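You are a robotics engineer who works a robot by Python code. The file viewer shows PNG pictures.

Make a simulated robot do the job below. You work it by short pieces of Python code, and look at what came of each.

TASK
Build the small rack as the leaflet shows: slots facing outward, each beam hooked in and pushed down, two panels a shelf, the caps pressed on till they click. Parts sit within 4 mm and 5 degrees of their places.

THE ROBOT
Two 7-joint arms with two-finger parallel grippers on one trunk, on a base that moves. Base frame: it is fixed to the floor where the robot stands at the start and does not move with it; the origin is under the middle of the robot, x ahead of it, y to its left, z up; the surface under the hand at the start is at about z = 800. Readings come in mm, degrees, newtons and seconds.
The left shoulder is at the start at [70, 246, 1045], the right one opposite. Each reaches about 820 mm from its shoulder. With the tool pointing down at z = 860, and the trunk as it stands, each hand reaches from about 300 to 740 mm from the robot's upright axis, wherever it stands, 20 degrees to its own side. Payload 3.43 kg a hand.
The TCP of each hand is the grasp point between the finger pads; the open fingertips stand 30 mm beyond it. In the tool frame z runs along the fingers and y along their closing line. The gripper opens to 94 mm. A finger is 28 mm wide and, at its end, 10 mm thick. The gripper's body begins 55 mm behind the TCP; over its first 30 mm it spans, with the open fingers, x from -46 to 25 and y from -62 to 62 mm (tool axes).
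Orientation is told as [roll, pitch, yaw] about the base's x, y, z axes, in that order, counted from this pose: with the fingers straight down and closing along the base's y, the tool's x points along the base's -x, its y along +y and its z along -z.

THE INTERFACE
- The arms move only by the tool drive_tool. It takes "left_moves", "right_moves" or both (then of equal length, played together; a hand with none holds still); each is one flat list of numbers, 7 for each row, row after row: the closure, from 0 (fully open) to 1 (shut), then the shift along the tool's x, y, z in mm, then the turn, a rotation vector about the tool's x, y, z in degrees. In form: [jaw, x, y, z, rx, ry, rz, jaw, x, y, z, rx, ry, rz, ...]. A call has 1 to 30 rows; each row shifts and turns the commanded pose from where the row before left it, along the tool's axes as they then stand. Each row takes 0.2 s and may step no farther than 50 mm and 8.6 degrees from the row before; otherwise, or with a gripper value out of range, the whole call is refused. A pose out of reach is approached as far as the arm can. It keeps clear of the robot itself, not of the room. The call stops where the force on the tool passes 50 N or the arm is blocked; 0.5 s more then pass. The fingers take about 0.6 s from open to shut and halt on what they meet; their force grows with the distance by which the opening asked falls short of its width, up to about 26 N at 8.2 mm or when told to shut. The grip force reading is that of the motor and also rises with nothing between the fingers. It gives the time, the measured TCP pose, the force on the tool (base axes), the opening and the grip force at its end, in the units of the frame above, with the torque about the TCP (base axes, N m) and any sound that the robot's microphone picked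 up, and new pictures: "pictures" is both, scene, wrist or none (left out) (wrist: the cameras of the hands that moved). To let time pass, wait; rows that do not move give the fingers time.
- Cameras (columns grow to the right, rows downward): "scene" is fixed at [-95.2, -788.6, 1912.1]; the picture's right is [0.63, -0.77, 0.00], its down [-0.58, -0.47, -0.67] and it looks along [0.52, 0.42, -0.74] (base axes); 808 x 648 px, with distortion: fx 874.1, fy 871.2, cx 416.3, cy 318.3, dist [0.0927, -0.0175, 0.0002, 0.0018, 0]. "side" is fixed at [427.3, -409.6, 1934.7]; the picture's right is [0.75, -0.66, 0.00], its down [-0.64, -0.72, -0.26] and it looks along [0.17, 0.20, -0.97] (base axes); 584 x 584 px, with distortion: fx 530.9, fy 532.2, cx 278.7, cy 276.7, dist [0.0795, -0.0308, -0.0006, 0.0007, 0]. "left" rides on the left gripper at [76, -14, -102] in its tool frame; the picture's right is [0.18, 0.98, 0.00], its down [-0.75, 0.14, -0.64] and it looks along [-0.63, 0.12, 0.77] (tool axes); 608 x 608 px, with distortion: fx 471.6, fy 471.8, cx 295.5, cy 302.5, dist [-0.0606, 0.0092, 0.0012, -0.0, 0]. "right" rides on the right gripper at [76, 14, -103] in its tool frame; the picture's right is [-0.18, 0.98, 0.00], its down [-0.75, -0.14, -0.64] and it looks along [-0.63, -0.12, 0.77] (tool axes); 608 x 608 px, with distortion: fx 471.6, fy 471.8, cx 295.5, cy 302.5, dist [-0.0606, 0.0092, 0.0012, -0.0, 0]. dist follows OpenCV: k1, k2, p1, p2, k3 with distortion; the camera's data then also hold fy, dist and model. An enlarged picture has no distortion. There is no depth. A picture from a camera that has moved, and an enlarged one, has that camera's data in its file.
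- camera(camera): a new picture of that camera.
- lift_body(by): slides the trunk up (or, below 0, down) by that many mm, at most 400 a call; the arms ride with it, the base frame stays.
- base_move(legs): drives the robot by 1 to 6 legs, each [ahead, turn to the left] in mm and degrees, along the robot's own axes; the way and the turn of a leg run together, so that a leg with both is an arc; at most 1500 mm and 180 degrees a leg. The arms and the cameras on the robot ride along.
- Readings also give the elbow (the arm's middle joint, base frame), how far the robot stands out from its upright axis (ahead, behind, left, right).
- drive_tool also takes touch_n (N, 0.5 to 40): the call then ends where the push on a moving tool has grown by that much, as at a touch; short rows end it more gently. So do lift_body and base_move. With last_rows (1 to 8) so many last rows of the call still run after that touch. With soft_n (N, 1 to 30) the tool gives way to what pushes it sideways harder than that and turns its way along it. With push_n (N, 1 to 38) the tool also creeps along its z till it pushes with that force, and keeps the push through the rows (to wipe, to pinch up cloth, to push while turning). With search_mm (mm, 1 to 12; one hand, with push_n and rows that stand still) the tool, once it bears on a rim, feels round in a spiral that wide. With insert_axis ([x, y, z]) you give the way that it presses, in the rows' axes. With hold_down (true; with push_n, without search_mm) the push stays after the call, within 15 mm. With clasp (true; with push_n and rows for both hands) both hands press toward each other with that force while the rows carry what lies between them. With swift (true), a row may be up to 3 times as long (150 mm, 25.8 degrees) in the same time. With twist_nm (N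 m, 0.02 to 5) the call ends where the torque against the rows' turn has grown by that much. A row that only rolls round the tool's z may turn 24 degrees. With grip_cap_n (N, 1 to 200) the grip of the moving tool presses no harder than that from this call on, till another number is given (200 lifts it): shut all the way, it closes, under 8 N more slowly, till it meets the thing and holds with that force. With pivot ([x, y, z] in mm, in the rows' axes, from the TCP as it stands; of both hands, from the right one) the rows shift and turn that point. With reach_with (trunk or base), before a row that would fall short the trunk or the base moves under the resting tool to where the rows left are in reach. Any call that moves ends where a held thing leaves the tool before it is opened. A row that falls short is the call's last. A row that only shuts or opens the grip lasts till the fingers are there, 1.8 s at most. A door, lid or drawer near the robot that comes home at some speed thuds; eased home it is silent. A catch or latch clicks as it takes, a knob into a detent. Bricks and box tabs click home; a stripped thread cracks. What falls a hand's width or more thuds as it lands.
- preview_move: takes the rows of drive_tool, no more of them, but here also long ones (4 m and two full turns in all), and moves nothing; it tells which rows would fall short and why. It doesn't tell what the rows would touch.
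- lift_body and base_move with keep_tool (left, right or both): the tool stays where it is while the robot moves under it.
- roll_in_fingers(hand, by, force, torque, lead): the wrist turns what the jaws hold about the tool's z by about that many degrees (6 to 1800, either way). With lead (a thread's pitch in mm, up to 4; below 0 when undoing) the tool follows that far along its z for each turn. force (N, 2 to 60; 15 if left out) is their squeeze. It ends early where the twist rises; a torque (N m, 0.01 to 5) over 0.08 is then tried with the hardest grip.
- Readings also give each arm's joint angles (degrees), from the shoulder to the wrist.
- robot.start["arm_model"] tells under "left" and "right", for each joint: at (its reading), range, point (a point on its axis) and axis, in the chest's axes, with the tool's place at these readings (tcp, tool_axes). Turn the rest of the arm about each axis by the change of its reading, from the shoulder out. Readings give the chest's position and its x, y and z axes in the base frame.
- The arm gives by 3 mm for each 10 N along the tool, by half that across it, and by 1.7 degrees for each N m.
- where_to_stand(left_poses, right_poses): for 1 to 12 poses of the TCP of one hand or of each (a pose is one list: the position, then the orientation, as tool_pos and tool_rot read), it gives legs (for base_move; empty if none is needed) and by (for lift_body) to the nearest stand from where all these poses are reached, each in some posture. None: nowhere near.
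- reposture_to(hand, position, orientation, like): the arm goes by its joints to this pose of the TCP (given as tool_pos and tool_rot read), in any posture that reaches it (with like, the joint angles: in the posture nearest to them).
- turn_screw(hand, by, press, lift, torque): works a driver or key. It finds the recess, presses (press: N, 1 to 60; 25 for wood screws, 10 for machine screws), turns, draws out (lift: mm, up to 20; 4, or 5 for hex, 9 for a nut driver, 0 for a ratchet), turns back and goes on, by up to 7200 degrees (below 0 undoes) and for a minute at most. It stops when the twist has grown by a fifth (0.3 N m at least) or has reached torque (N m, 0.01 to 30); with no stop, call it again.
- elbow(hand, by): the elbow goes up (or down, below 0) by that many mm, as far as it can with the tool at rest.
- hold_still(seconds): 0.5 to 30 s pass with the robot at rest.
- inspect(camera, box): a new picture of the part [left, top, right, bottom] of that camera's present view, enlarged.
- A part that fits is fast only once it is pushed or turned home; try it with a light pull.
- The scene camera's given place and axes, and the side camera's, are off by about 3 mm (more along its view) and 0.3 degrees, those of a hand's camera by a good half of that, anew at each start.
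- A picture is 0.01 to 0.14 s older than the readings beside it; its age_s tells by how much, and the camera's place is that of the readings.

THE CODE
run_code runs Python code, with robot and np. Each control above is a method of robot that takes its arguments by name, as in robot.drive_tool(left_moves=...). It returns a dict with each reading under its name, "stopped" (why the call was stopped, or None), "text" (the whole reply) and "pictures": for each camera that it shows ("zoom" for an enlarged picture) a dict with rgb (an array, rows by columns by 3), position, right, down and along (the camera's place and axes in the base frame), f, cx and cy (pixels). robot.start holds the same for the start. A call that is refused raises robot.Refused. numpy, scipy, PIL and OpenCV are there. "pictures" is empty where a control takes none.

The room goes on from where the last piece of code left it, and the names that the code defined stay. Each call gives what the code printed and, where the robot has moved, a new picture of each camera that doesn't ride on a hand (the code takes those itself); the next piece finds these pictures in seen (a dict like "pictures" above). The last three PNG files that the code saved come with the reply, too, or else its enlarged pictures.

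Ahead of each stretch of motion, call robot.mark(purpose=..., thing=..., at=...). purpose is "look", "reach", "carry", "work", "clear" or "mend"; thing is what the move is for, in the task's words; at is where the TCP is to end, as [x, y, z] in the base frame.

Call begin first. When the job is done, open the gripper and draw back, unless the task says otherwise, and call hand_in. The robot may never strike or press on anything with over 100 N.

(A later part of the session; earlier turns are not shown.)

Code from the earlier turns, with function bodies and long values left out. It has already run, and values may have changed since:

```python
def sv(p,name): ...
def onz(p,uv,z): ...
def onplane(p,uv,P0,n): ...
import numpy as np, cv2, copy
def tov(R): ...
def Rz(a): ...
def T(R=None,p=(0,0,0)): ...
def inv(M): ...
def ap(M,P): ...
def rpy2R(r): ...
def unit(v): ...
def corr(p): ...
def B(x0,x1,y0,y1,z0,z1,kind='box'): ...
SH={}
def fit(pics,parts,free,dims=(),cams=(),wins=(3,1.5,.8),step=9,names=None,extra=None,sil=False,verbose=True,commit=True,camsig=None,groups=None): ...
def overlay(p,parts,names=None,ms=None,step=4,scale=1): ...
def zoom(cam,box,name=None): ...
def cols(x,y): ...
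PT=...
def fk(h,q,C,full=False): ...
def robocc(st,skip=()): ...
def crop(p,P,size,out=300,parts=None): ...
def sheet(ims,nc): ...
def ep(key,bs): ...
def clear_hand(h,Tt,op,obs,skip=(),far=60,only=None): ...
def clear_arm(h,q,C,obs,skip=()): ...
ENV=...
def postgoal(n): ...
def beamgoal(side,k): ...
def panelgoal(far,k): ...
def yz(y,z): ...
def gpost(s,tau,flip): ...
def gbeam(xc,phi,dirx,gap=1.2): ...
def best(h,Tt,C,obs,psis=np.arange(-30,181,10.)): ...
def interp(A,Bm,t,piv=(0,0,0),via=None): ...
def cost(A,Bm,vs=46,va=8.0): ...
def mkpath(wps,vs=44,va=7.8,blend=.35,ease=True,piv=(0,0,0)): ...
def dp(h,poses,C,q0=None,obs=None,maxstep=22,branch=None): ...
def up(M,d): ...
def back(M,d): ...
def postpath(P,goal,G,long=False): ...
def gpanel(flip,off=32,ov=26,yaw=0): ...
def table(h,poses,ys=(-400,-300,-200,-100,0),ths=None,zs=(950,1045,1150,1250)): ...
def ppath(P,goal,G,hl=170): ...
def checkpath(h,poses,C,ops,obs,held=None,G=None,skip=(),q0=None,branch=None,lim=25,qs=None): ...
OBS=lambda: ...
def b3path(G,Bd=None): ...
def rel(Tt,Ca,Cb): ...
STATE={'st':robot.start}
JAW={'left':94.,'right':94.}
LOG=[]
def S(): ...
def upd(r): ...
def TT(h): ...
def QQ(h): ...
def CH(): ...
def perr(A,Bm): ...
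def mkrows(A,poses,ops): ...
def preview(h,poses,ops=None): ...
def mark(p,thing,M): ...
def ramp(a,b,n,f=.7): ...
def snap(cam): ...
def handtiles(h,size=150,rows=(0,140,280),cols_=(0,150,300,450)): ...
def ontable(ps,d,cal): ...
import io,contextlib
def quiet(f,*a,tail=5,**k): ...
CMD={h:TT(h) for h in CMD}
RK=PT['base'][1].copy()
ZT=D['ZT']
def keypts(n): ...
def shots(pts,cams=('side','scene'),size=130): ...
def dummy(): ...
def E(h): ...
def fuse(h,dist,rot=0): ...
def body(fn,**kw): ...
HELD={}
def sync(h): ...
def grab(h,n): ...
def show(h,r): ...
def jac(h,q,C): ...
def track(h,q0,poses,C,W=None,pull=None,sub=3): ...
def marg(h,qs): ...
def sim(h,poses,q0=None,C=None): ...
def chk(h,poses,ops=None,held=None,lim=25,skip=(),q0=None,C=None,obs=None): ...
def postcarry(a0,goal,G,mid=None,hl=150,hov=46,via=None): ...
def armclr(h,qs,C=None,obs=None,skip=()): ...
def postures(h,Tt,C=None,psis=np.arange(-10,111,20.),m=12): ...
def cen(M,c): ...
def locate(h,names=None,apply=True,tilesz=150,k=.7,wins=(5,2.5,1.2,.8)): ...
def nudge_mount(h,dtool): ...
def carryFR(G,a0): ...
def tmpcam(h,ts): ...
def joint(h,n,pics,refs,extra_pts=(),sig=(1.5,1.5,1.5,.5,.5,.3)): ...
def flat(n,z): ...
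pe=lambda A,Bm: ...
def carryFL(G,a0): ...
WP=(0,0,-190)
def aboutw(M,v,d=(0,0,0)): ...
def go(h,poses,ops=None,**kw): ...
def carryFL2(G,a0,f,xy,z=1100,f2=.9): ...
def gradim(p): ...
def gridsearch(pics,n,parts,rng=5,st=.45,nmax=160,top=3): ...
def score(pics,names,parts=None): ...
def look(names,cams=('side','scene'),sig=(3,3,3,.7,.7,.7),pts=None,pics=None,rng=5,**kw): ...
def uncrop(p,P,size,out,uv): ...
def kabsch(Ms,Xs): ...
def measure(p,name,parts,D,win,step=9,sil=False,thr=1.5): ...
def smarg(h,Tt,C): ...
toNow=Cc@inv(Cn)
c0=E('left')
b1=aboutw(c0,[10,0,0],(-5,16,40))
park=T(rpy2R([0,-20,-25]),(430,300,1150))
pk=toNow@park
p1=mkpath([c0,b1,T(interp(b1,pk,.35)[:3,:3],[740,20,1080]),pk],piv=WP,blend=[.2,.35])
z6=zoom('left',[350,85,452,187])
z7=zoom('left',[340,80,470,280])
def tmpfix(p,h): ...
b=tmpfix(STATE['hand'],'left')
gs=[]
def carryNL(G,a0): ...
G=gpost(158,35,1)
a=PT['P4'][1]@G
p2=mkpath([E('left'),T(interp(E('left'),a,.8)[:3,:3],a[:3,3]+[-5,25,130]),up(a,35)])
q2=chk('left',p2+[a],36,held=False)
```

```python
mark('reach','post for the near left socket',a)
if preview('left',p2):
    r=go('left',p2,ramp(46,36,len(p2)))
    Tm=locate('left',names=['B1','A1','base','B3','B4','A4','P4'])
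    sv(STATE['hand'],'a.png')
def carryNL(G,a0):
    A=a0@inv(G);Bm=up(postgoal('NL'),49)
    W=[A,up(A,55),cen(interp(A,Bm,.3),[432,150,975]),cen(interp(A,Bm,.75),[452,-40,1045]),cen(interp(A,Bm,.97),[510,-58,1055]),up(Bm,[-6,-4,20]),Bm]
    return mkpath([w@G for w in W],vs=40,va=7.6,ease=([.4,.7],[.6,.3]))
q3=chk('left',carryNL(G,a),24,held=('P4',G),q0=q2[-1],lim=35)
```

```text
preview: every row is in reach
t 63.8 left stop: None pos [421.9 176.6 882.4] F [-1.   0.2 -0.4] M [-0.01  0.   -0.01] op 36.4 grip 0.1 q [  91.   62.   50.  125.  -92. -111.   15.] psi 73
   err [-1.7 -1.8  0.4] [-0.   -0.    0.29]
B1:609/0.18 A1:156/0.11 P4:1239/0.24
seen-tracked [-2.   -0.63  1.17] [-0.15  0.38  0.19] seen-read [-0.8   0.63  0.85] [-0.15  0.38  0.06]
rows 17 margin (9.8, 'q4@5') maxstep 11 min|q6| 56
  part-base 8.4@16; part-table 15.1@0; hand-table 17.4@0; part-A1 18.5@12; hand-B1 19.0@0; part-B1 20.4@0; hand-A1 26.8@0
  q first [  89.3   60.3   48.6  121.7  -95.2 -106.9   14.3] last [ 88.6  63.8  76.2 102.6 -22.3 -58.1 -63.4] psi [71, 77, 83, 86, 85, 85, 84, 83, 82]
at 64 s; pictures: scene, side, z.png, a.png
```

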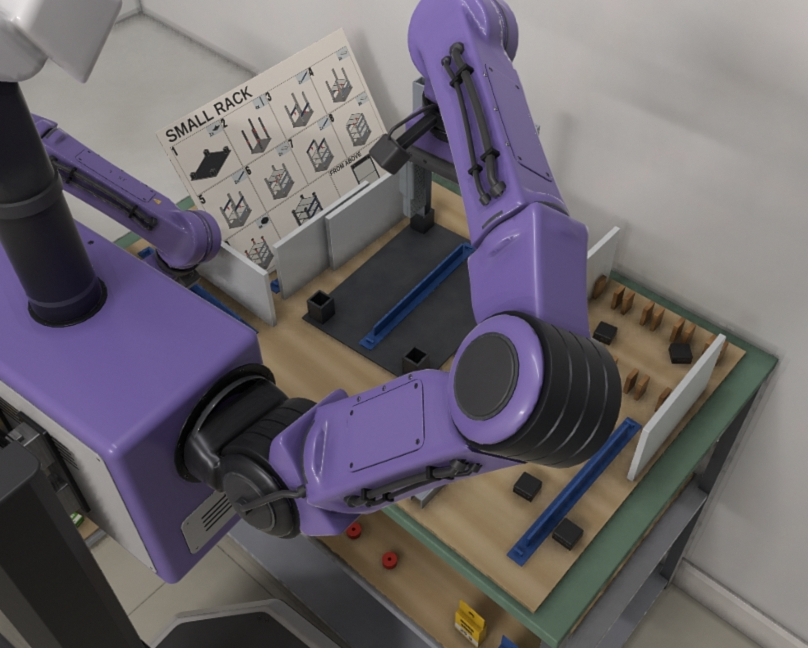

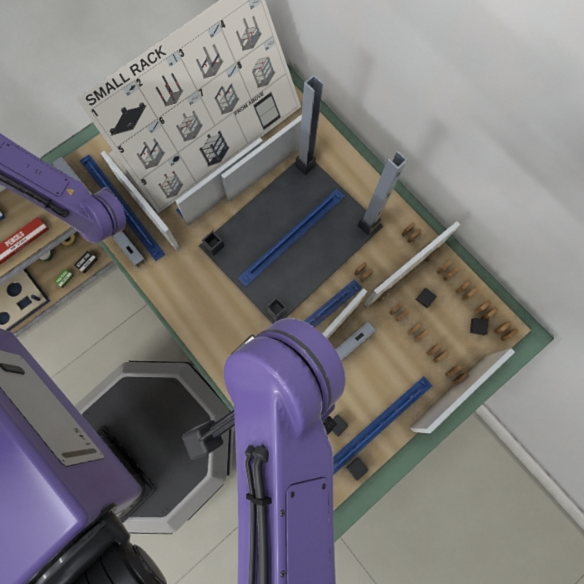

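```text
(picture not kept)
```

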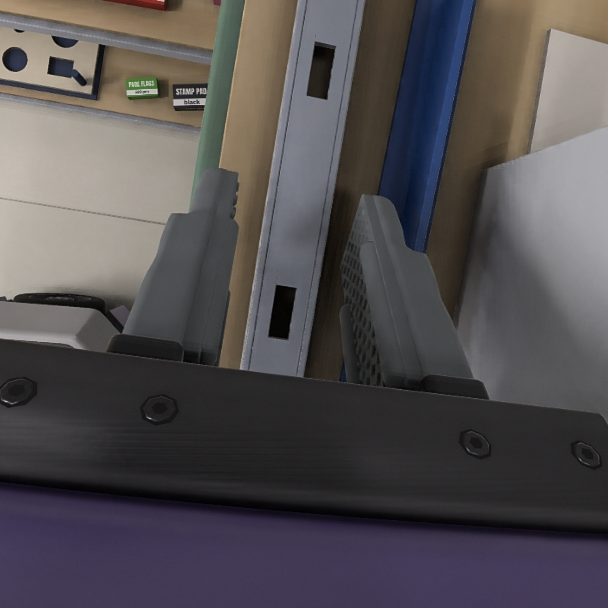

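```python
def grip(h,a,op,vs=20):
    ps=mkpath([E(h),up(a,[0,0,min(14,(E(h)[2,3]-a[2,3])*.45)]),a],vs=vs,ease=([.6],[.6,.3]))
    return go(h,ps+[a],[op]*len(ps)+[0])
def sockview(n,gl,top=True):
    P=ap(gl,[0,0,42]);Pt=ap(PT[n][1],[0,0,300]);STATE['sb']=shots([P],size=60);STATE['stp']=shots([Pt],size=60)
    sv(sheet([crop(p,P,70,450,PT) for p in STATE['sb']]+[crop(p,Pt,70,450,PT) for p in STATE['stp']],4),'a.png')
r=grip('left',a,36)
if abs(S()['left_opening']-23.5)<1.5:
    grab('left','P4');G=HELD['left'][1];gl=postgoal('NL');p3=carryNL(G,E('left'));mark('carry','post for the near left socket',gl@G)
    if preview('left',p3):
        r=go('left',p3);pics=look('P4',sig=(2.5,2.5,2.5,.7,.3,.15));print(pe(PT['P4'][1],gl));sockview('P4',gl)
```

```text
t 65.5 left stop: None pos [425.  178.8 845.5] F [-1.   0.1  0.3] M [-0.02 -0.01 -0.02] op 23.5 grip 25.9 q [  87.   59.   48.  119.  -97. -104.   14.] psi 70
   err [ 1.4  0.4 -1.5] [-0.   -0.08 -0.26]
preview: every row is in reach
t 67.6 left stop: stopped in row 9 (left hand): the held thing left the tool; the commanded pose is now the measured one pos [ 434.7  119.5 1009.4] F [ 0.4 -1.   0.1] M [ 0.01 -0.01  0.  ] op 0.1 grip 18.4 q [113.  83.  60. 134. -65. -99. -11.] psi 85
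   >> stopped in row 9 (left hand): the held thing left the tool; the commanded pose is now the measured one
   err [-129.8  134.1  -23.9] [55.71 -0.49 -1.83]
P4 moved [-3.63 -4.47  0.98] [ 0.71  0.04 -0.02] sd  [0.4  0.6  0.8  0.14 0.2  0.12]  scene:119/0.26 side:316/0.29 alts [(29.2, 0.0), (28.0, 7.1), (27.5, 3.9), (27.3, 5.6), (26.0, 5.7), (20.3, 6.2)]
[-130.29  277.83   80.  ] [56.42 -0.46 -1.88]
at 68 s; pictures: scene, side, z.png, a.png
```

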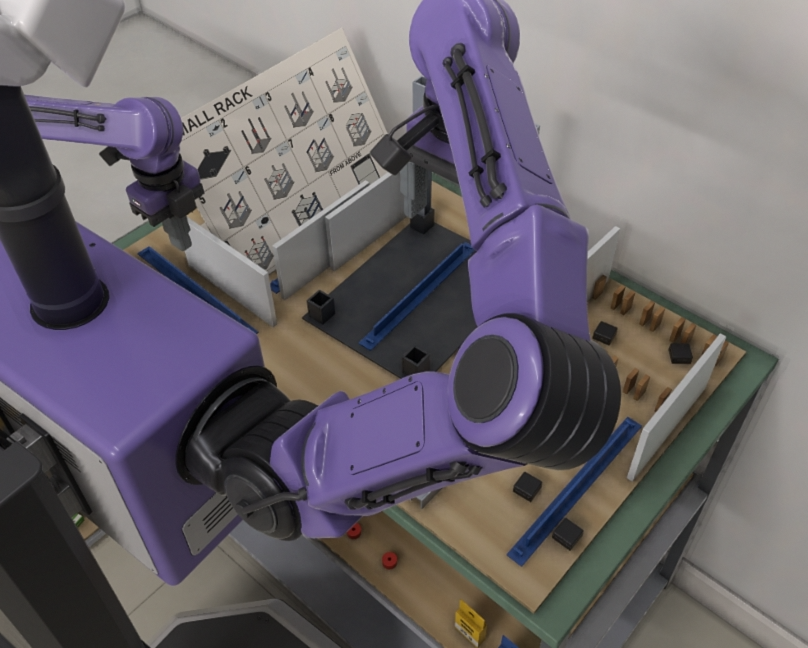

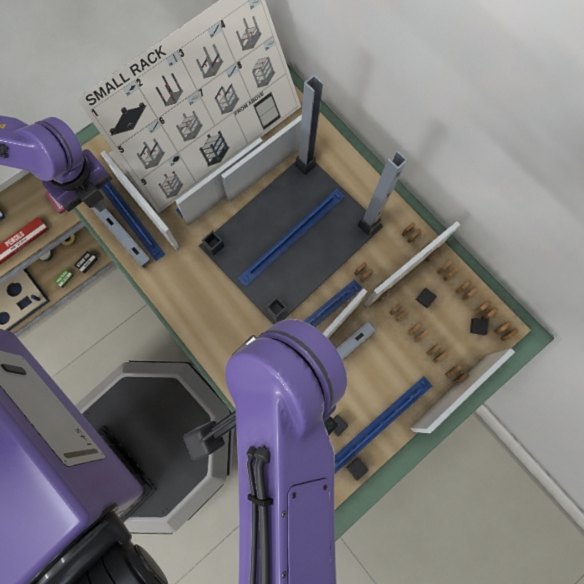

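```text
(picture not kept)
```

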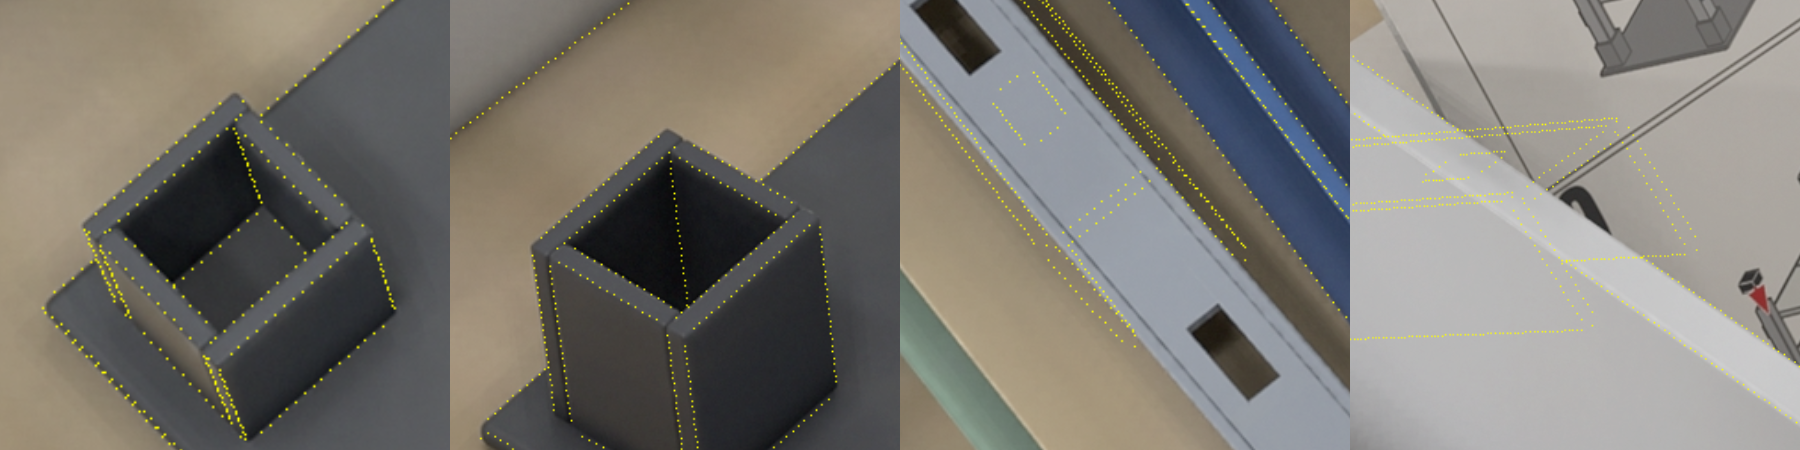

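```python
print(r['text'][-600:] if False else [ (l['t'],l['left_opening'],l['left_grasp_force']) for l in LOG[-3:]])
HELD.pop('left',None)
z1=zoom('side',[40,140,200,300],'a.png');b=snap('left');sv(b,'b.png')
```

```text
[(63.8, 36.4, 0.1), (65.5, 23.5, 25.9), (67.6, 0.1, 18.4)]
at 68 s; pictures: a.png, b.png
```

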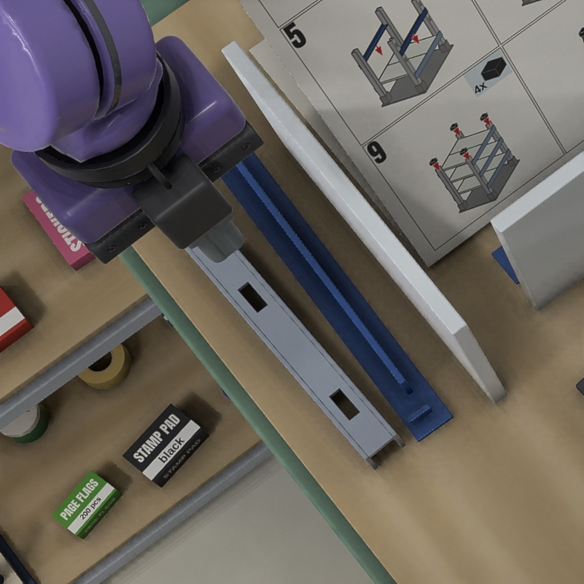

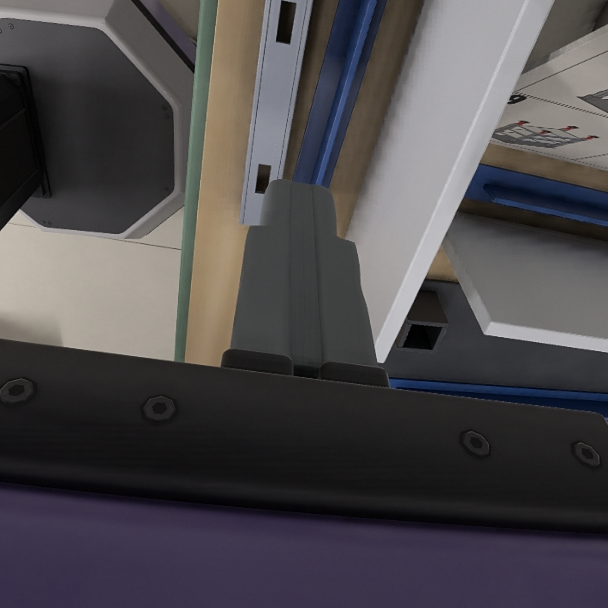

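```python
zc=corr(z1);t1=onz(zc,(381,445),ZT+23.8);s2=onz(zc,(252,297),ZT+23.8);print(t1,s2)
zd=unit(t1-s2);PT['P4']=('post',T(np.stack([np.cross([0,0,1],zd),[0,0,1],zd],1),t1-310*zd-[0,0,11.9]))
pics=look('P4',sig=(3,3,0,0,0,2));look(['B1','A1'],pics=pics,sig=(2,2,0,0,0,1));print(PT['P4'][1][:3,3],ap(PT['P4'][1],[0,0,310]))
Tm=locate('left',names=['B1','A1','base','B3','A2','B2','P4'])
gl=postgoal('NL')
for tau in(15,22,30):
    G=gpost(156,tau,1);a=PT['P4'][1]@G
    p2=mkpath([E('left'),up(a,70),up(a,30)])
    q2=chk('left',p2+[a],34,held=False)
    q3=chk('left',carryNL(G,a),24,held=('P4',G),q0=q2[-1],lim=35)
    print(clear_hand('left',gl@G,46,OBS(),skip=['P4'])[:3],clear_arm('left',sim('left',[gl@G],q3[-1])[0][-1],CH(),OBS())[:2])
sv(overlay(z1,PT),'a.png')
```

```text
[429.1  25.6 835.9] [427.7 150.2 835.9]
P4 moved [ 1.41 -0.5   0.  ] [ 0.    0.   -0.39] sd  [0.26 0.13 0.06]  side:687/0.07 alts [(38.9, 0.0), (38.9, 0.0)]
B1 moved [-0.02  0.09  0.  ] [ 0.    0.   -0.02] sd  [0.07 0.11 0.04]  scene:706/0.12 side:493/0.29 alts [(58.2, 0.0), (58.2, 0.0)]
A1 moved [-0.02 -0.12  0.  ] [ 0.    0.   -0.02] sd  [0.1  0.28 0.05]  scene:197/0.18 side:300/0.08 alts [(36.3, 0.0), (36.3, 0.0)]
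[426.9 335.1 824. ] [428.4  25.1 824. ]
B1:409/0.13 A1:393/0.12 base:193/0.15 A2:244/0.12 B2:291/0.22 P4:533/0.29
seen-tracked [ 0.13 -3.98  1.53] [-0.34  0.1   0.04] seen-read [ 0.13 -3.98  1.53] [-0.34  0.1   0.04]
rows 6 margin (10.0, 'q4@0') maxstep 9 min|q6| 82
  hand-B1 1.5@5; hand-table 2.2@5; hand-P4 5.1@5; hand-A1 21.2@5
  q first [110.7  82.4  57.8 134.  -69.3 -98.1 -10.7] last [ 93.4  70.9  47.7 121.1 -97.5 -82.   -7.8] psi [84, 82, 78, 76, 74, 71]
rows 17 margin (14.1, 'q4@9') maxstep 14 min|q6| 50
  part-base 8.4@16; part-B1 12.1@0; arm-leaf 14.6@16; part-table 15.2@0; hand-B1 16.7@0; hand-table 17.5@0; part-A1 18.4@12; hand-A1 20.8@16; arm-gus 23.1@16
  q first [ 95.5  72.8  48.1 123.  -95.4 -84.7  -8. ] last [ 86.2  62.4  68.5  96.4  11.1 -60.8 -93.1] psi [73, 80, 86, 88, 87, 84, 80, 77, 76]
[(14.4, 'A1'), (18.6, 'leaf'), (31.5, 'A2')] [(-3.8, 'leaf'), (8.2, 'gus')]
rows 7 margin (9.7, 'q4@0') maxstep 7 min|q6| 89
  hand-B1 1.6@6; hand-table 2.2@6; hand-P4 5.1@6; hand-A1 20.7@6
  q first [111.2  81.8  58.1 134.3 -68.4 -98.9  -9.6] last [ 92.4  65.8  47.2 121.  -97.6 -89.5   1.2] psi [84, 82, 79, 76, 74, 73, 70]
rows 17 margin (12.5, 'q4@4') maxstep 13 min|q6| 51
  part-base 8.4@16; part-B1 12.1@0; part-table 15.2@0; hand-B1 16.7@0; hand-table 17.5@0; part-A1 18.4@12; hand-A1 20.9@0; arm-leaf 28.6@16
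  q first [ 94.6  67.6  47.6 123.  -95.6 -92.    1. ] last [ 87.9  63.4  70.3  98.9  -0.5 -57.9 -84. ] psi [72, 78, 85, 88, 86, 84, 82, 79, 78]
[(14.2, 'A1'), (21.8, 'leaf'), (40.7, 'A2')] [(9.3, 'leaf'), (18.1, 'gus')]
rows 8 margin (9.5, 'q4@0') maxstep 6 min|q6| 98
  hand-B1 1.8@7; hand-table 2.2@7; hand-P4 5.1@7; hand-A1 20.1@7
  q first [111.6  81.3  58.4 134.5 -67.7 -99.5  -8.9] last [ 91.3  59.2  46.3 119.8 -95.7 -98.1  10.9] psi [84, 82, 80, 77, 74, 72, 71, 69]
rows 17 margin (10.9, 'q4@5') maxstep 12 min|q6| 53
  part-base 8.4@16; part-B1 12.1@0; part-table 15.2@0; hand-B1 16.8@0; hand-table 17.5@0; part-A1 18.4@12; hand-A1 20.2@0
  q first [  93.5   60.9   46.4  121.9  -93.7 -100.4   10.9] last [ 90.   63.7  72.1 101.3 -13.4 -56.8 -72.3] psi [70, 76, 83, 86, 85, 84, 83, 81, 80]
[(15.8, 'A1'), (29.1, 'leaf'), (47.8, 'gus')] [(26.9, 'leaf'), (37.2, 'gus')]
at 68 s; pictures: z.png, a.png
```

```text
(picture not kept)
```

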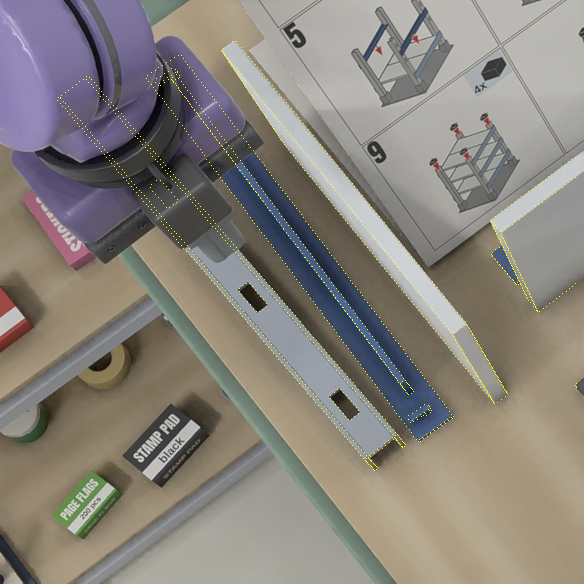

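```python
G=gpost(155,28,1);a=up(PT['P4'][1]@G,-.3)
mark('mend','slipped post',a)
p2=mkpath([E('left'),up(a,70),up(a,25),a],vs=35,ease=([.5],[.5,.4,.3,.15]))
r=go('left',p2+[a],ramp(0,33,len(p2),.4)+[0])
grab('left','P4');G=HELD['left'][1]
r=go('left',[up(a,z) for z in(2,6,12,19,24,26)])
old=PT['P4'][1].copy();pics=look('P4',cams=('side','left'),sig=(2,2,2,2,.5,.5));sv(overlay(dict(snap('left'),occ=robocc(S())),PT,['P4'],step=3),'a.png')
```

```text
t 70.3 left stop: None pos [426.8 176.6 846.1] F [-0.1  1.   0.5] M [-0.05  0.01 -0.02] op 23.6 grip 26.1 q [ 91.  62.  47. 120. -97. -97.   8.] psi 69
   err [-0.9  3.7 -1.1] [0.8  0.18 0.22]
t 71.9 left stop: None pos [427.7 176.  872.7] F [-0.4 -0.4 -1.4] M [ 0.   -0.03 -0.01] op 23.6 grip 25.6 q [  95.   64.   47.  124.  -93. -101.    8.] psi 71
   err [ 0.   3.1 -0.5] [0.7  0.18 0.12]
P4 moved [-1.64  0.45  0.12] [-0.19 -0.08  0.02] sd  [0.3  0.25 1.38 0.33 0.42 0.06]  side:319/0.17 left:298/0.19 alts [(44.1, 0.0), (43.9, 1.2), (43.9, 0.6), (43.8, 1.1), (43.6, 0.3), (41.3, 1.1)]
at 72 s; pictures: scene, side, z.png, a.png
```

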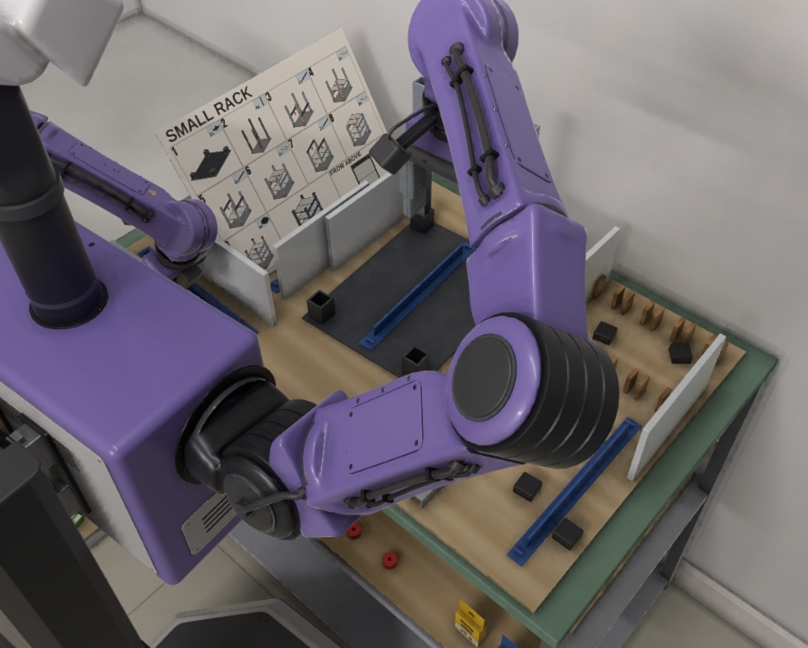

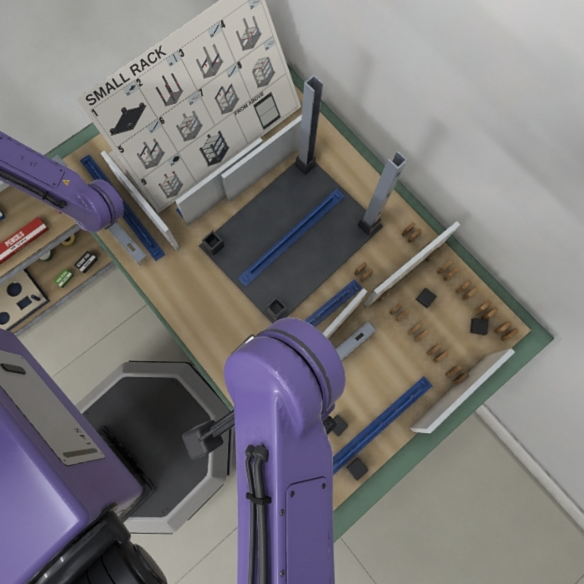

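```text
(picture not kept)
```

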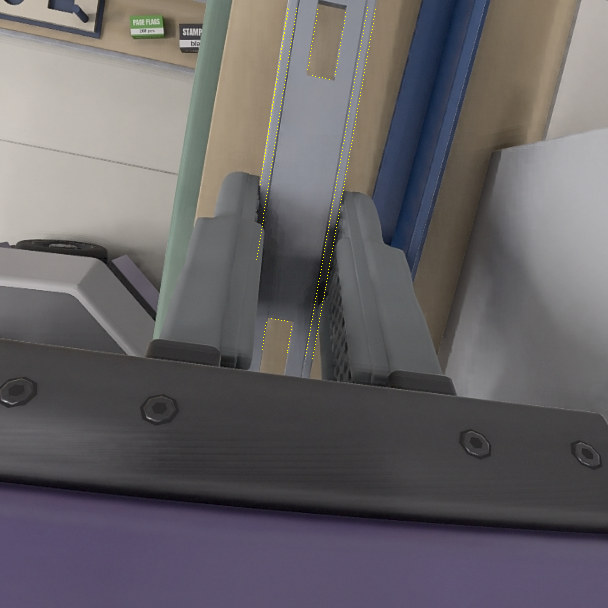

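```python
def recal(h,k=.7):
    CMD[h]=interp(CMD[h],TT(h),k)
    if h in HELD:grab(h,HELD[h][0])
recal('left');G=HELD['left'][1]
def carryNL(G,a0):
    A=a0@inv(G);Bm=up(postgoal('NL'),49)
    W=[A,up(A,35),cen(interp(A,Bm,.3),[432,150,975]),cen(interp(A,Bm,.75),[452,-45,1045]),cen(interp(A,Bm,.97),[512,-60,1055]),up(Bm,[-6,-4,20]),Bm]
    return mkpath([w@G for w in W],vs=30,va=6,ease=([.3,.6],[.6,.3]))
p3=carryNL(G,E('left'));q3=chk('left',p3,lim=30);mark('carry','post for the near left socket',gl@G)
if preview('left',p3):
    r=go('left',p3)
    if not r['bad']: pics=look('P4',sig=(2.5,2.5,2.5,.7,.3,.15));print(pe(PT['P4'][1],gl));sockview('P4',gl)
```

```text
rows 20 margin (11.7, 'q4@6') maxstep 10 min|q6| 52
  part-base 8.4@19; part-A1 17.0@14; hand-A1 20.7@0; hand-B1 22.6@0; part-B1 25.2@0
  q first [  96.4   64.9   47.3  124.4  -91.6 -101.9    8.3] last [ 88.3  63.1  73.2 100.2 -12.1 -57.3 -73.7] psi [72, 77, 82, 86, 86, 85, 84, 83, 82, 80]
preview: every row is in reach
t 76.2 left stop: None pos [ 563.8  -14.6 1026.4] F [-0.8 -0.2 -2. ] M [ 0.    0.   -0.03] op 23.6 grip 26.5 q [ 89.  64.  73. 101. -12. -57. -73.] psi 80
   err [-2.1  1.   0.5] [ 0.22  0.1  -0.14]
P4 moved [-1.95 -2.16  4.31] [0.44 0.18 0.09] sd  [0.16 0.3  0.27 0.07 0.04 0.14]  scene:916/0.20 side:991/0.29 alts [(53.4, 0.0), (53.4, 0.2), (53.3, 0.2), (48.6, 3.2), (48.2, 3.5), (43.5, 3.8)]
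[-2.69 -1.63 53.43] [0.53 0.22 0.04]
at 76 s; pictures: scene, side, z.png, a.png
```

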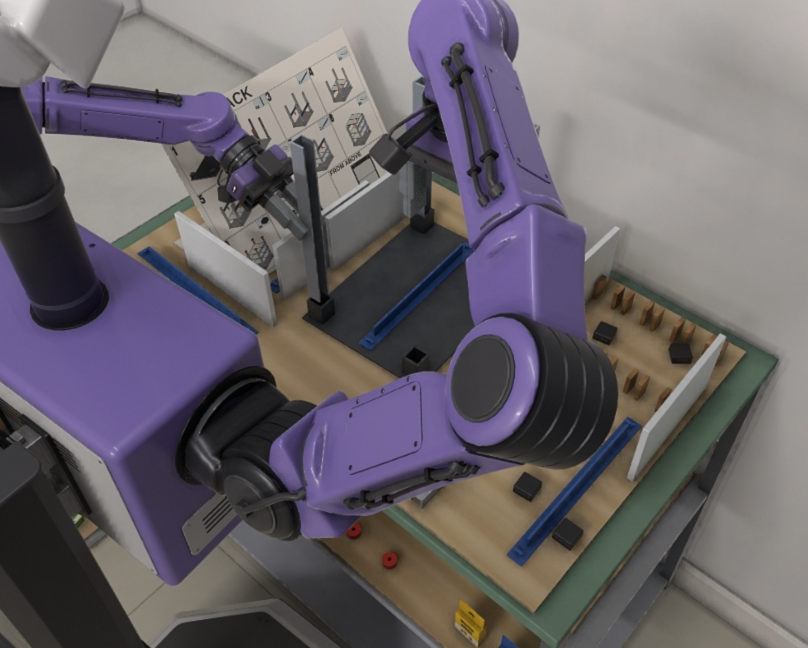

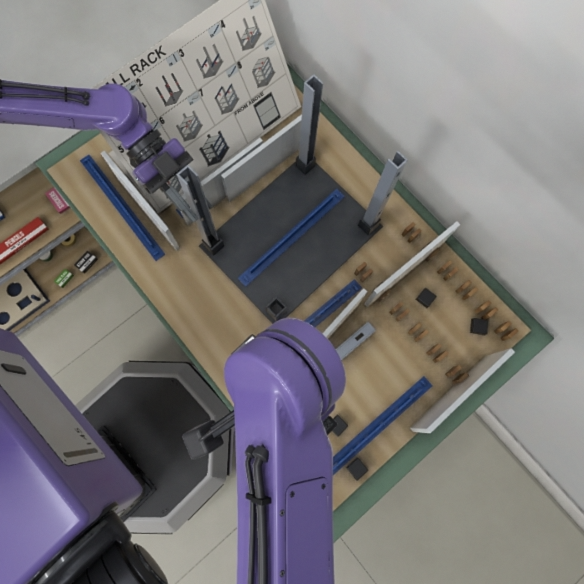

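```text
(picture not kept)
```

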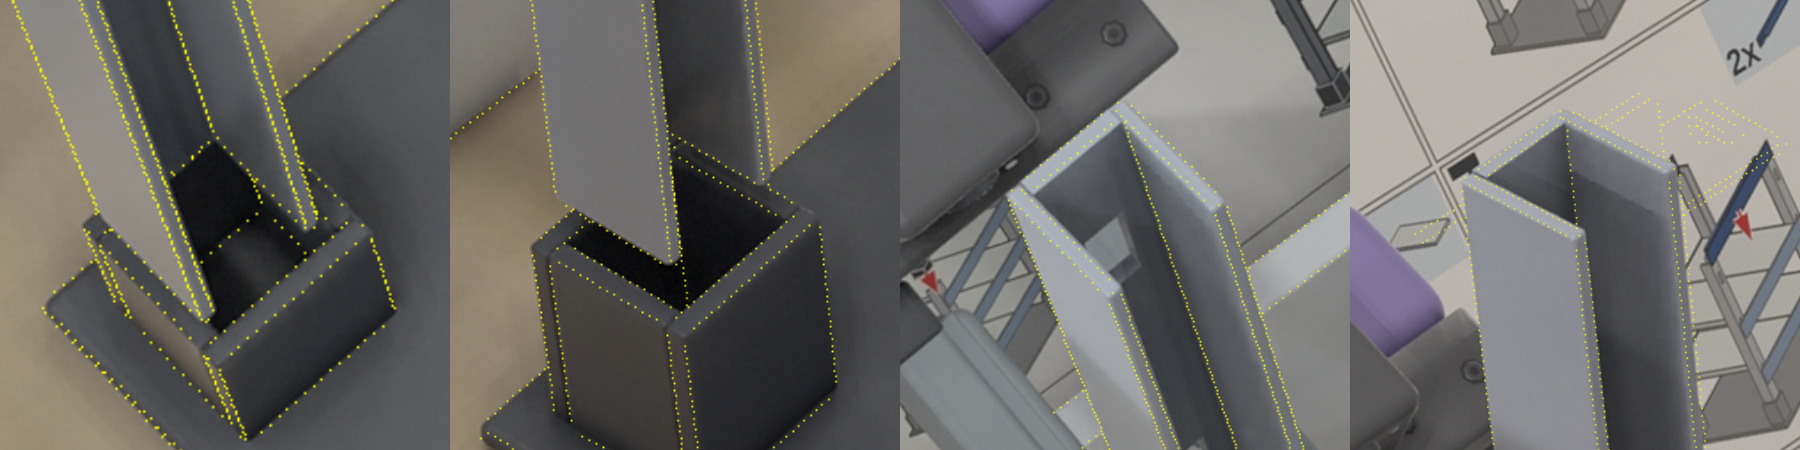

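```python
def sockshape(D):
    o=D['so']/2;i=D['si']/2;z0=0;z1=D['sh']
    return [B(-o,o,-o,-i,z0,z1),B(-o,o,i,o,z0,z1),B(-o,-i,-i,i,z0,z1),B(i,o,-i,i,z0,z1)]
def lowshape(D):
    w=D['pw']/2;e=D['pd']/2;t=D['pt'];L=D['pL']
    return [B(-w,-w+t,-e,e,0,L),B(w-t,w,-e,e,0,L),B(-w+t,w-t,e-t,e,0,L)]
def relfit(n,gl):
    ps={k:v for k,v in PT.items() if k!='base'};ps['sock']=(sockshape,T(RK[:3,:3],gl[:3,3]));pics=STATE['sb']
    for p in pics:
        if 'mask' not in p: p['mask']=1
    with contextlib.redirect_stdout(io.StringIO()):
        fit(pics,ps,{'sock':[1,1,1,0,0,0]},wins=(.9,.6,.6),step=4)
        fit(pics,ps,{n:[1,1,1,0,0,0]},wins=(1,.7,.6),step=4)
    ds=ps['sock'][1][:3,3]-gl[:3,3];dp_=ps[n][1][:3,3]-gl[:3,3];print('socket',np.array2string(ds,precision=2),'post',np.array2string(dp_,precision=2))
    return ps,dp_-ds
ps_,d=relfit('P4',gl);P=ap(gl,[0,0,42])
sv(sheet([crop(p,P,56,700,ps_) for p in STATE['sb']],2),'a.png')
```

```text
socket [-0.14 -0.    0.26] post [-2.75 -1.82 53.71]
at 76 s; pictures: a.png
```

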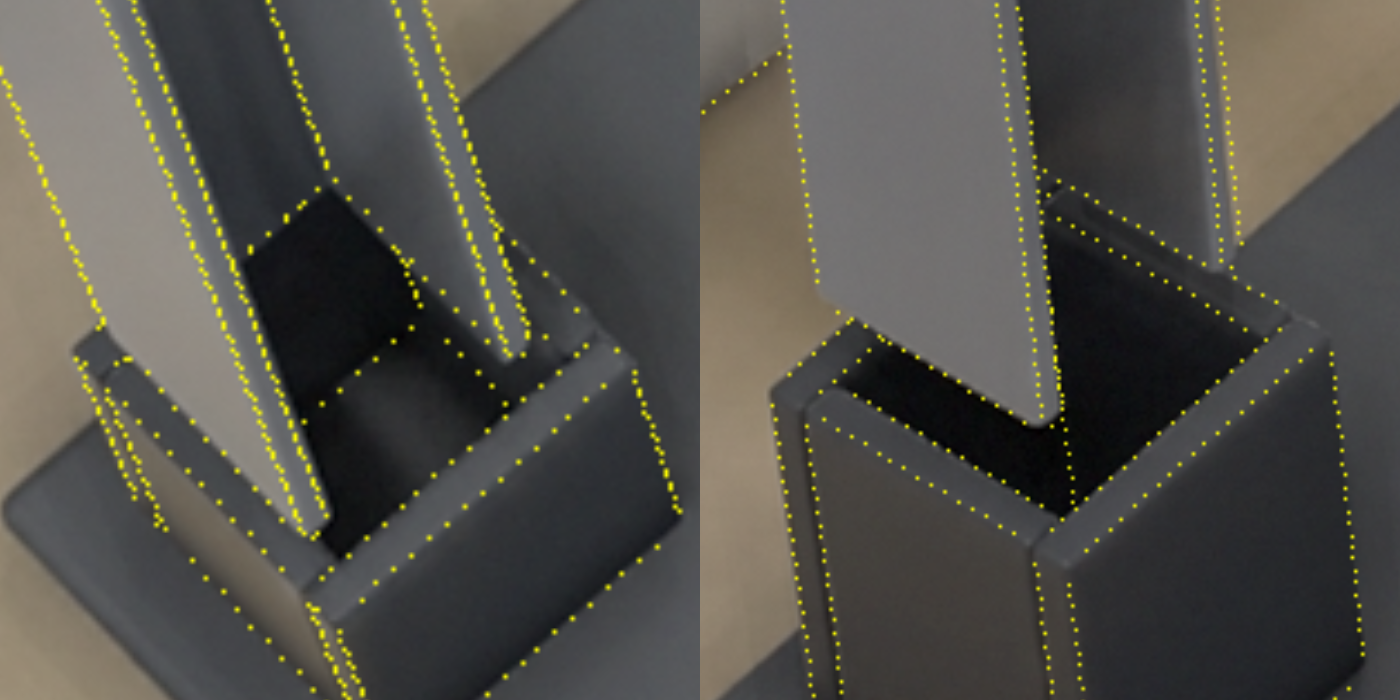

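```python
PT['P4']=('post',T(PT['P4'][1][:3,:3],gl[:3,3]+d));grab('left','P4');G=HELD['left'][1]
mark('work','post into the near left socket',gl@G)
ps=[up(gl,[0,0,z])@G for z in(48,44,41.5,39,36,30,22,14,7,2,-2,-5)]
qs=chk('left',ps,skip=['base'])
r=go('left',ps,touch_n=7);print(pe(PT['P4'][1],gl))
sv(sheet([crop(p,P,60,450) for p in shots([P],size=60)],2),'a.png')
```

```text
rows 12 margin (44.4, 'q4@0') maxstep 2 min|q6| 55
  part-table -0.2@11; arm-leaf 15.9@11; hand-A1 17.7@11; hand-leaf 19.3@11; arm-gus 23.9@11
  q first [ 87.6  63.2  73.   99.6 -11.  -57.6 -75.4] last [ 80.9  60.   72.9  94.9  -9.7 -55.5 -83.4] psi [79, 79, 79, 79, 79, 79, 78, 78, 78, 78, 78, 77]
t 77.8 left stop: stopped in row 5 (left hand): the force on the tool changed by as much as was asked; the commanded pose now lies on the row's line, as far along as the tool got pos [ 565.9   -9.9 1015.2] F [ 1.   0.2 -0.2] M [ 0.01 -0.14  0.  ] op 23.6 grip 25.8 q [ 87.  63.  73.  99. -10. -58. -76.] psi 79
   >> stopped in row 5 (left hand): the force on the tool changed by as much as was asked; the commanded pose now lies on the row's line, as far along as the tool got
   err [-1.4  2.2 47.9] [-0.13  0.06  0.21]
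[-1.53  1.81 42.91] [-0.13  0.06  0.21]
at 78 s; pictures: scene, side, a.png
```

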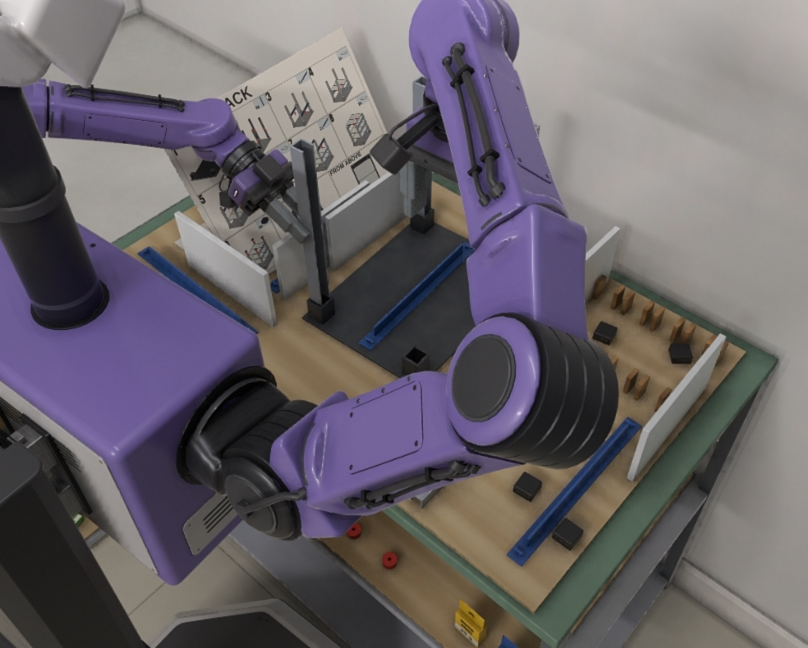

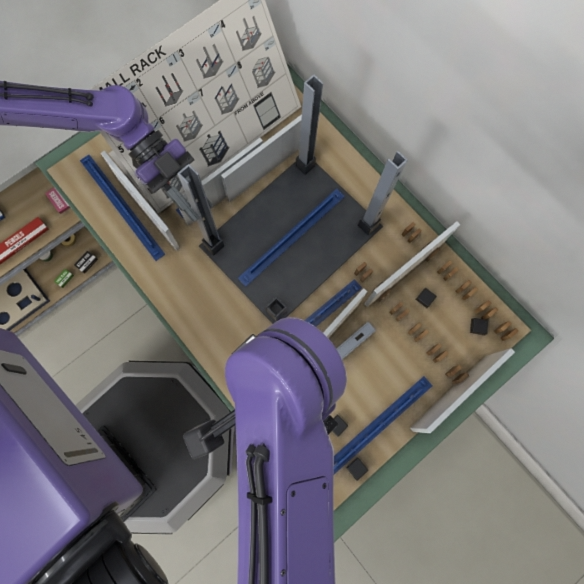

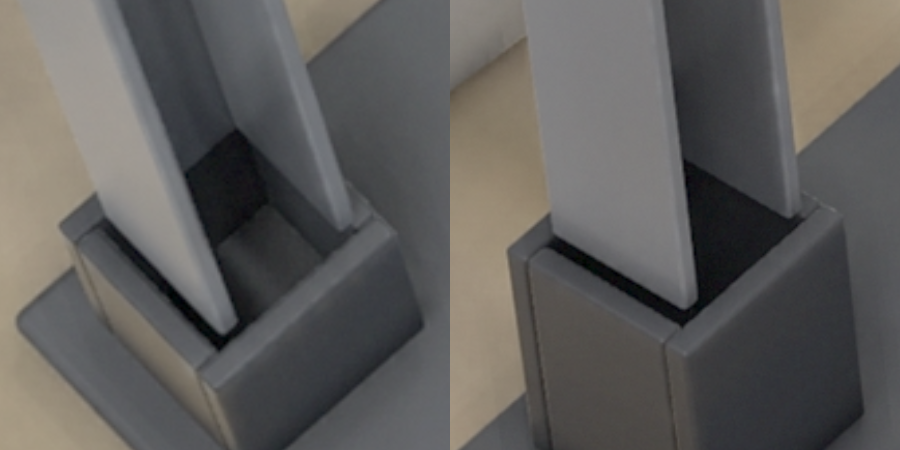

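```python
PT['P4']=('post',up(gl,[.8,1,41]));pics=look('P4',sig=(1.5,1.5,1,.5,.3,.15),rng=2.5);print(pe(PT['P4'][1],gl));sockview('P4',gl)
ps_,d=relfit('P4',gl)
sv(sheet([crop(p,P,56,600,ps_) for p in STATE['sb']],2),'a.png')
```

```text
P4 moved [ 0.37 -0.52  0.21] [-0.22  0.24  0.1 ] sd  [0.16 0.31 0.27 0.07 0.04 0.14]  scene:919/0.22 side:988/0.26 alts [(52.0, 0.0), (51.9, 0.2), (51.8, 0.2), (51.8, 0.6), (51.5, 0.6), (51.5, 0.7)]
[ 1.17  0.48 41.21] [-0.22  0.24  0.1 ]
socket [-0.02  0.14 -0.01] post [ 1.1   0.25 41.18]
at 78 s; pictures: z.png, a.png
```

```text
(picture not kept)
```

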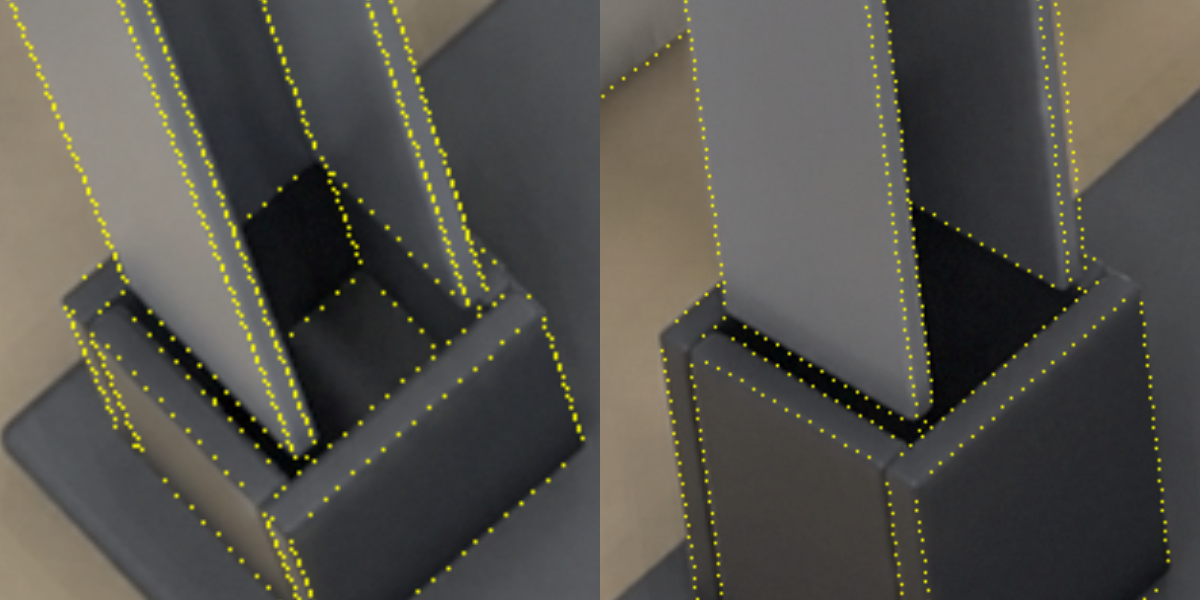

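```python
PT['P4']=('post',T(interp(PT['P4'][1],gl,.5)[:3,:3],gl[:3,3]+[1.0,.25,41.1]));grab('left','P4');G=HELD['left'][1]
ps=[up(gl,[0,0,z])@G for z in(41.6,39.5,36,30,22,14,7,2,-2,-5)]
r=go('left',ps,touch_n=7);print(pe(PT['P4'][1],gl))
sv(sheet([crop(p,P,60,450) for p in shots([P],size=60)],2),'a.png')
```

```text
t 80.9 left stop: stopped in row 10 (left hand): the force on the tool changed by as much as was asked; the commanded pose now lies on the row's line, as far along as the tool got pos [566.1 -10.8 974.2] F [ 1.3  0.8 -0.1] M [-0.02  0.02 -0.03] op 23.6 grip 25.4 q [ 83.  61.  72.  96.  -9. -56. -83.] psi 77
   >> stopped in row 10 (left hand): the force on the tool changed by as much as was asked; the commanded pose now lies on the row's line, as far along as the tool got
   err [ 1.5 -0.3  5. ] [-0.11  0.07 -0.36]
[ 1.13 -0.65  0.1 ] [-0.11  0.07 -0.36]
at 81 s; pictures: scene, side, a.png
```

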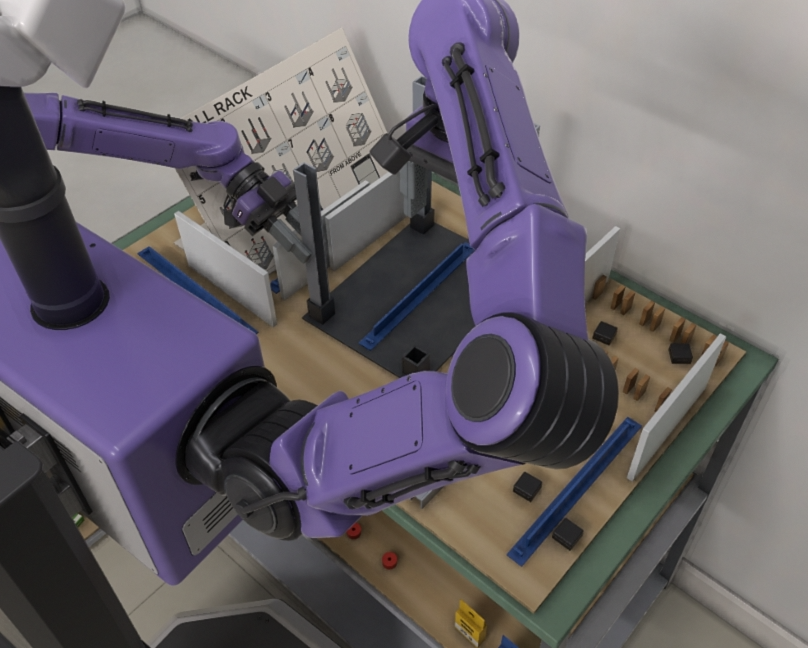

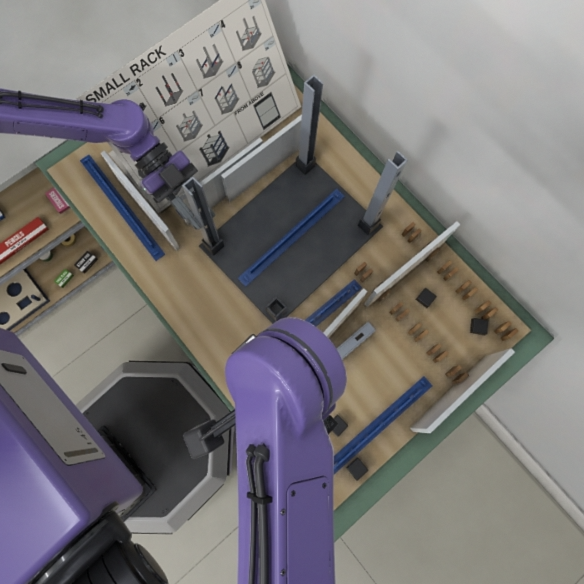

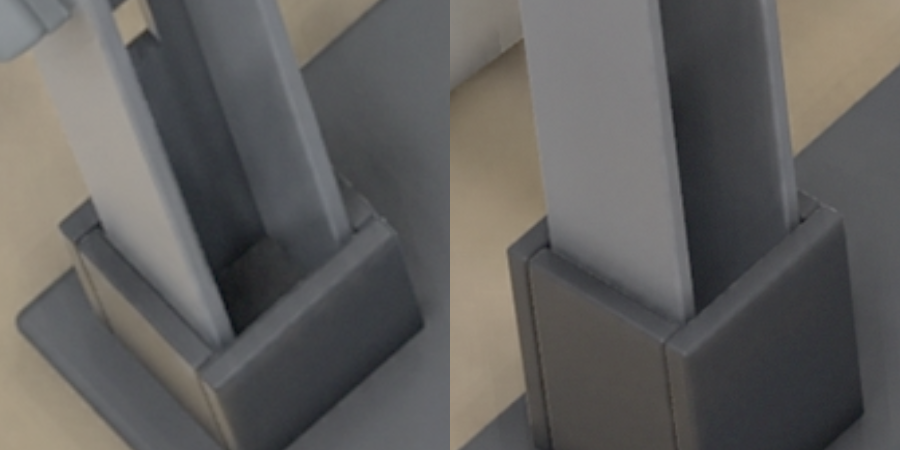

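```python
PT['P4']=('post',gl.copy());HELD.pop('left',None)
# right: slide, regrip, carry
def carryNR(G,a0):
    A=a0@inv(G);Bm=up(postgoal('NR'),49)
    W=[A,up(A,70),cen(interp(A,Bm,.25),[530,-440,1005]),cen(interp(A,Bm,.65),[505,-390,1110]),cen(interp(A,Bm,.97),[540,-275,1120]),up(Bm,[-2,-2,40]),Bm]
    return mkpath([w@G for w in W],vs=34,va=7,ease=([.3,.6],[.6,.3]))
P1n=up(PT['P1'][1],[0,-46,0])
for fl in(1,-1):
    a1=PT['P1'][1]@gpost(42,0,fl);p1=mkpath([E('right'),up(a1,[0,0,130]),up(a1,30),a1]);print('==',fl,a1[:3,0])
    q1=chk('right',p1,38,held=False)
    a2=up(a1,[0,-46,0]);G=gpost(156,30,fl);a=P1n@G
    p2=[a2]+mkpath([a2,up(interp(a2,a,.5),6),a],vs=30);ob=OBS();ob['P1']=('post',P1n)
    q2=chk('right',p2,38,held=False,q0=q1[-1],obs=ob)
    q3=chk('right',carryNR(G,a),24,held=('P1',G),q0=q2[-1])
    print(clear_hand('right',postgoal('NR')@G,46,OBS(),skip=['P1'])[:3])
```

```text
== 1 [-1.  0.  0.]
rows 13 margin (0.6, 'q1@0') maxstep 10 min|q6| 54
  hand-table 2.1@12; hand-P1 7.1@11; hand-A4 17.4@11
  q first [ 169.4   48.4   45.9  114.1   -0.8 -117.4   87.7] last [106.4  46.   32.2 125.5 -95.5 -54.4  99.7] psi [58, 60, 62, 63, 64, 65, 65, 64, 63, 61, 59, 58, 58]
rows 7 margin (18.0, 'q4@0') maxstep 19 min|q6| 54
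  hand-table 2.1@0; hand-P1 7.1@0; hand-C1 13.1@4; hand-A4 19.2@2
  q first [110.6  55.   26.6 126.  -96.2 -54.   90.7] last [ 93.2  32.5  42.7  73.  -26.7 -88.   52.4] psi [57, 56, 54, 53, 52, 51, 50]
rows 25 margin (22.5, 'q4@15') maxstep 11 min|q6| 46
  part-base 8.4@24; part-table 9.5@0; hand-table 11.8@0; hand-C1 22.3@0
  q first [ 94.7  33.1  42.5  74.4 -26.3 -88.8  53.2] last [ 92.2  56.1  69.5 103.5 -16.1 -46.5 -70.9] psi [50, 55, 67, 77, 84, 86, 83, 80, 78]
[(31.5, 'A4'), (60.0, 'B3'), (60.0, 'B4')]
== -1 [ 1. -0.  0.]
rows 27 margin (0.9, 'q1@0') maxstep 9 min|q6| 73
  hand-table 2.1@26; hand-P1 7.1@25
  q first [ 169.1   47.7   47.2  111.9    1.5 -120.2   84.8] last [ 85.   59.5  56.4 125.5 -96.2 -72.6 -82.5] psi [59, 66, 71, 75, 78, 80, 81, 82, 79]
rows 7 margin (18.0, 'q4@0') maxstep 15 min|q6| 71
  hand-table 2.1@0; hand-P1 7.1@0; hand-C1 13.1@4; hand-A4 19.2@2
  q first [ 86.2  68.6  54.9 126.  -96.6 -71.3 -91.6] last [  83.    38.9   61.5   73.   -37.2  -98.4 -118.6] psi [76, 75, 73, 71, 69, 67, 67]
rows 25 margin (-192, 'short') maxstep 30 min|q6| 82
  part-base 8.4@24; part-table 9.5@0; hand-table 11.8@0; hand-C1 22.3@0
  q first [  84.3   39.7   61.4   74.4  -36.6  -99.3 -117.6] last [  39.6   26.7  139.   124.2  -78.5  -86.4 -170.6] psi [67, 71, 80, 86, 90, 104, 116, 128, 137]
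[(39.0, 'A4'), (68.3, 'base'), (84.4, 'B3')]
at 81 s; pictures: none, as the robot has not moved
```

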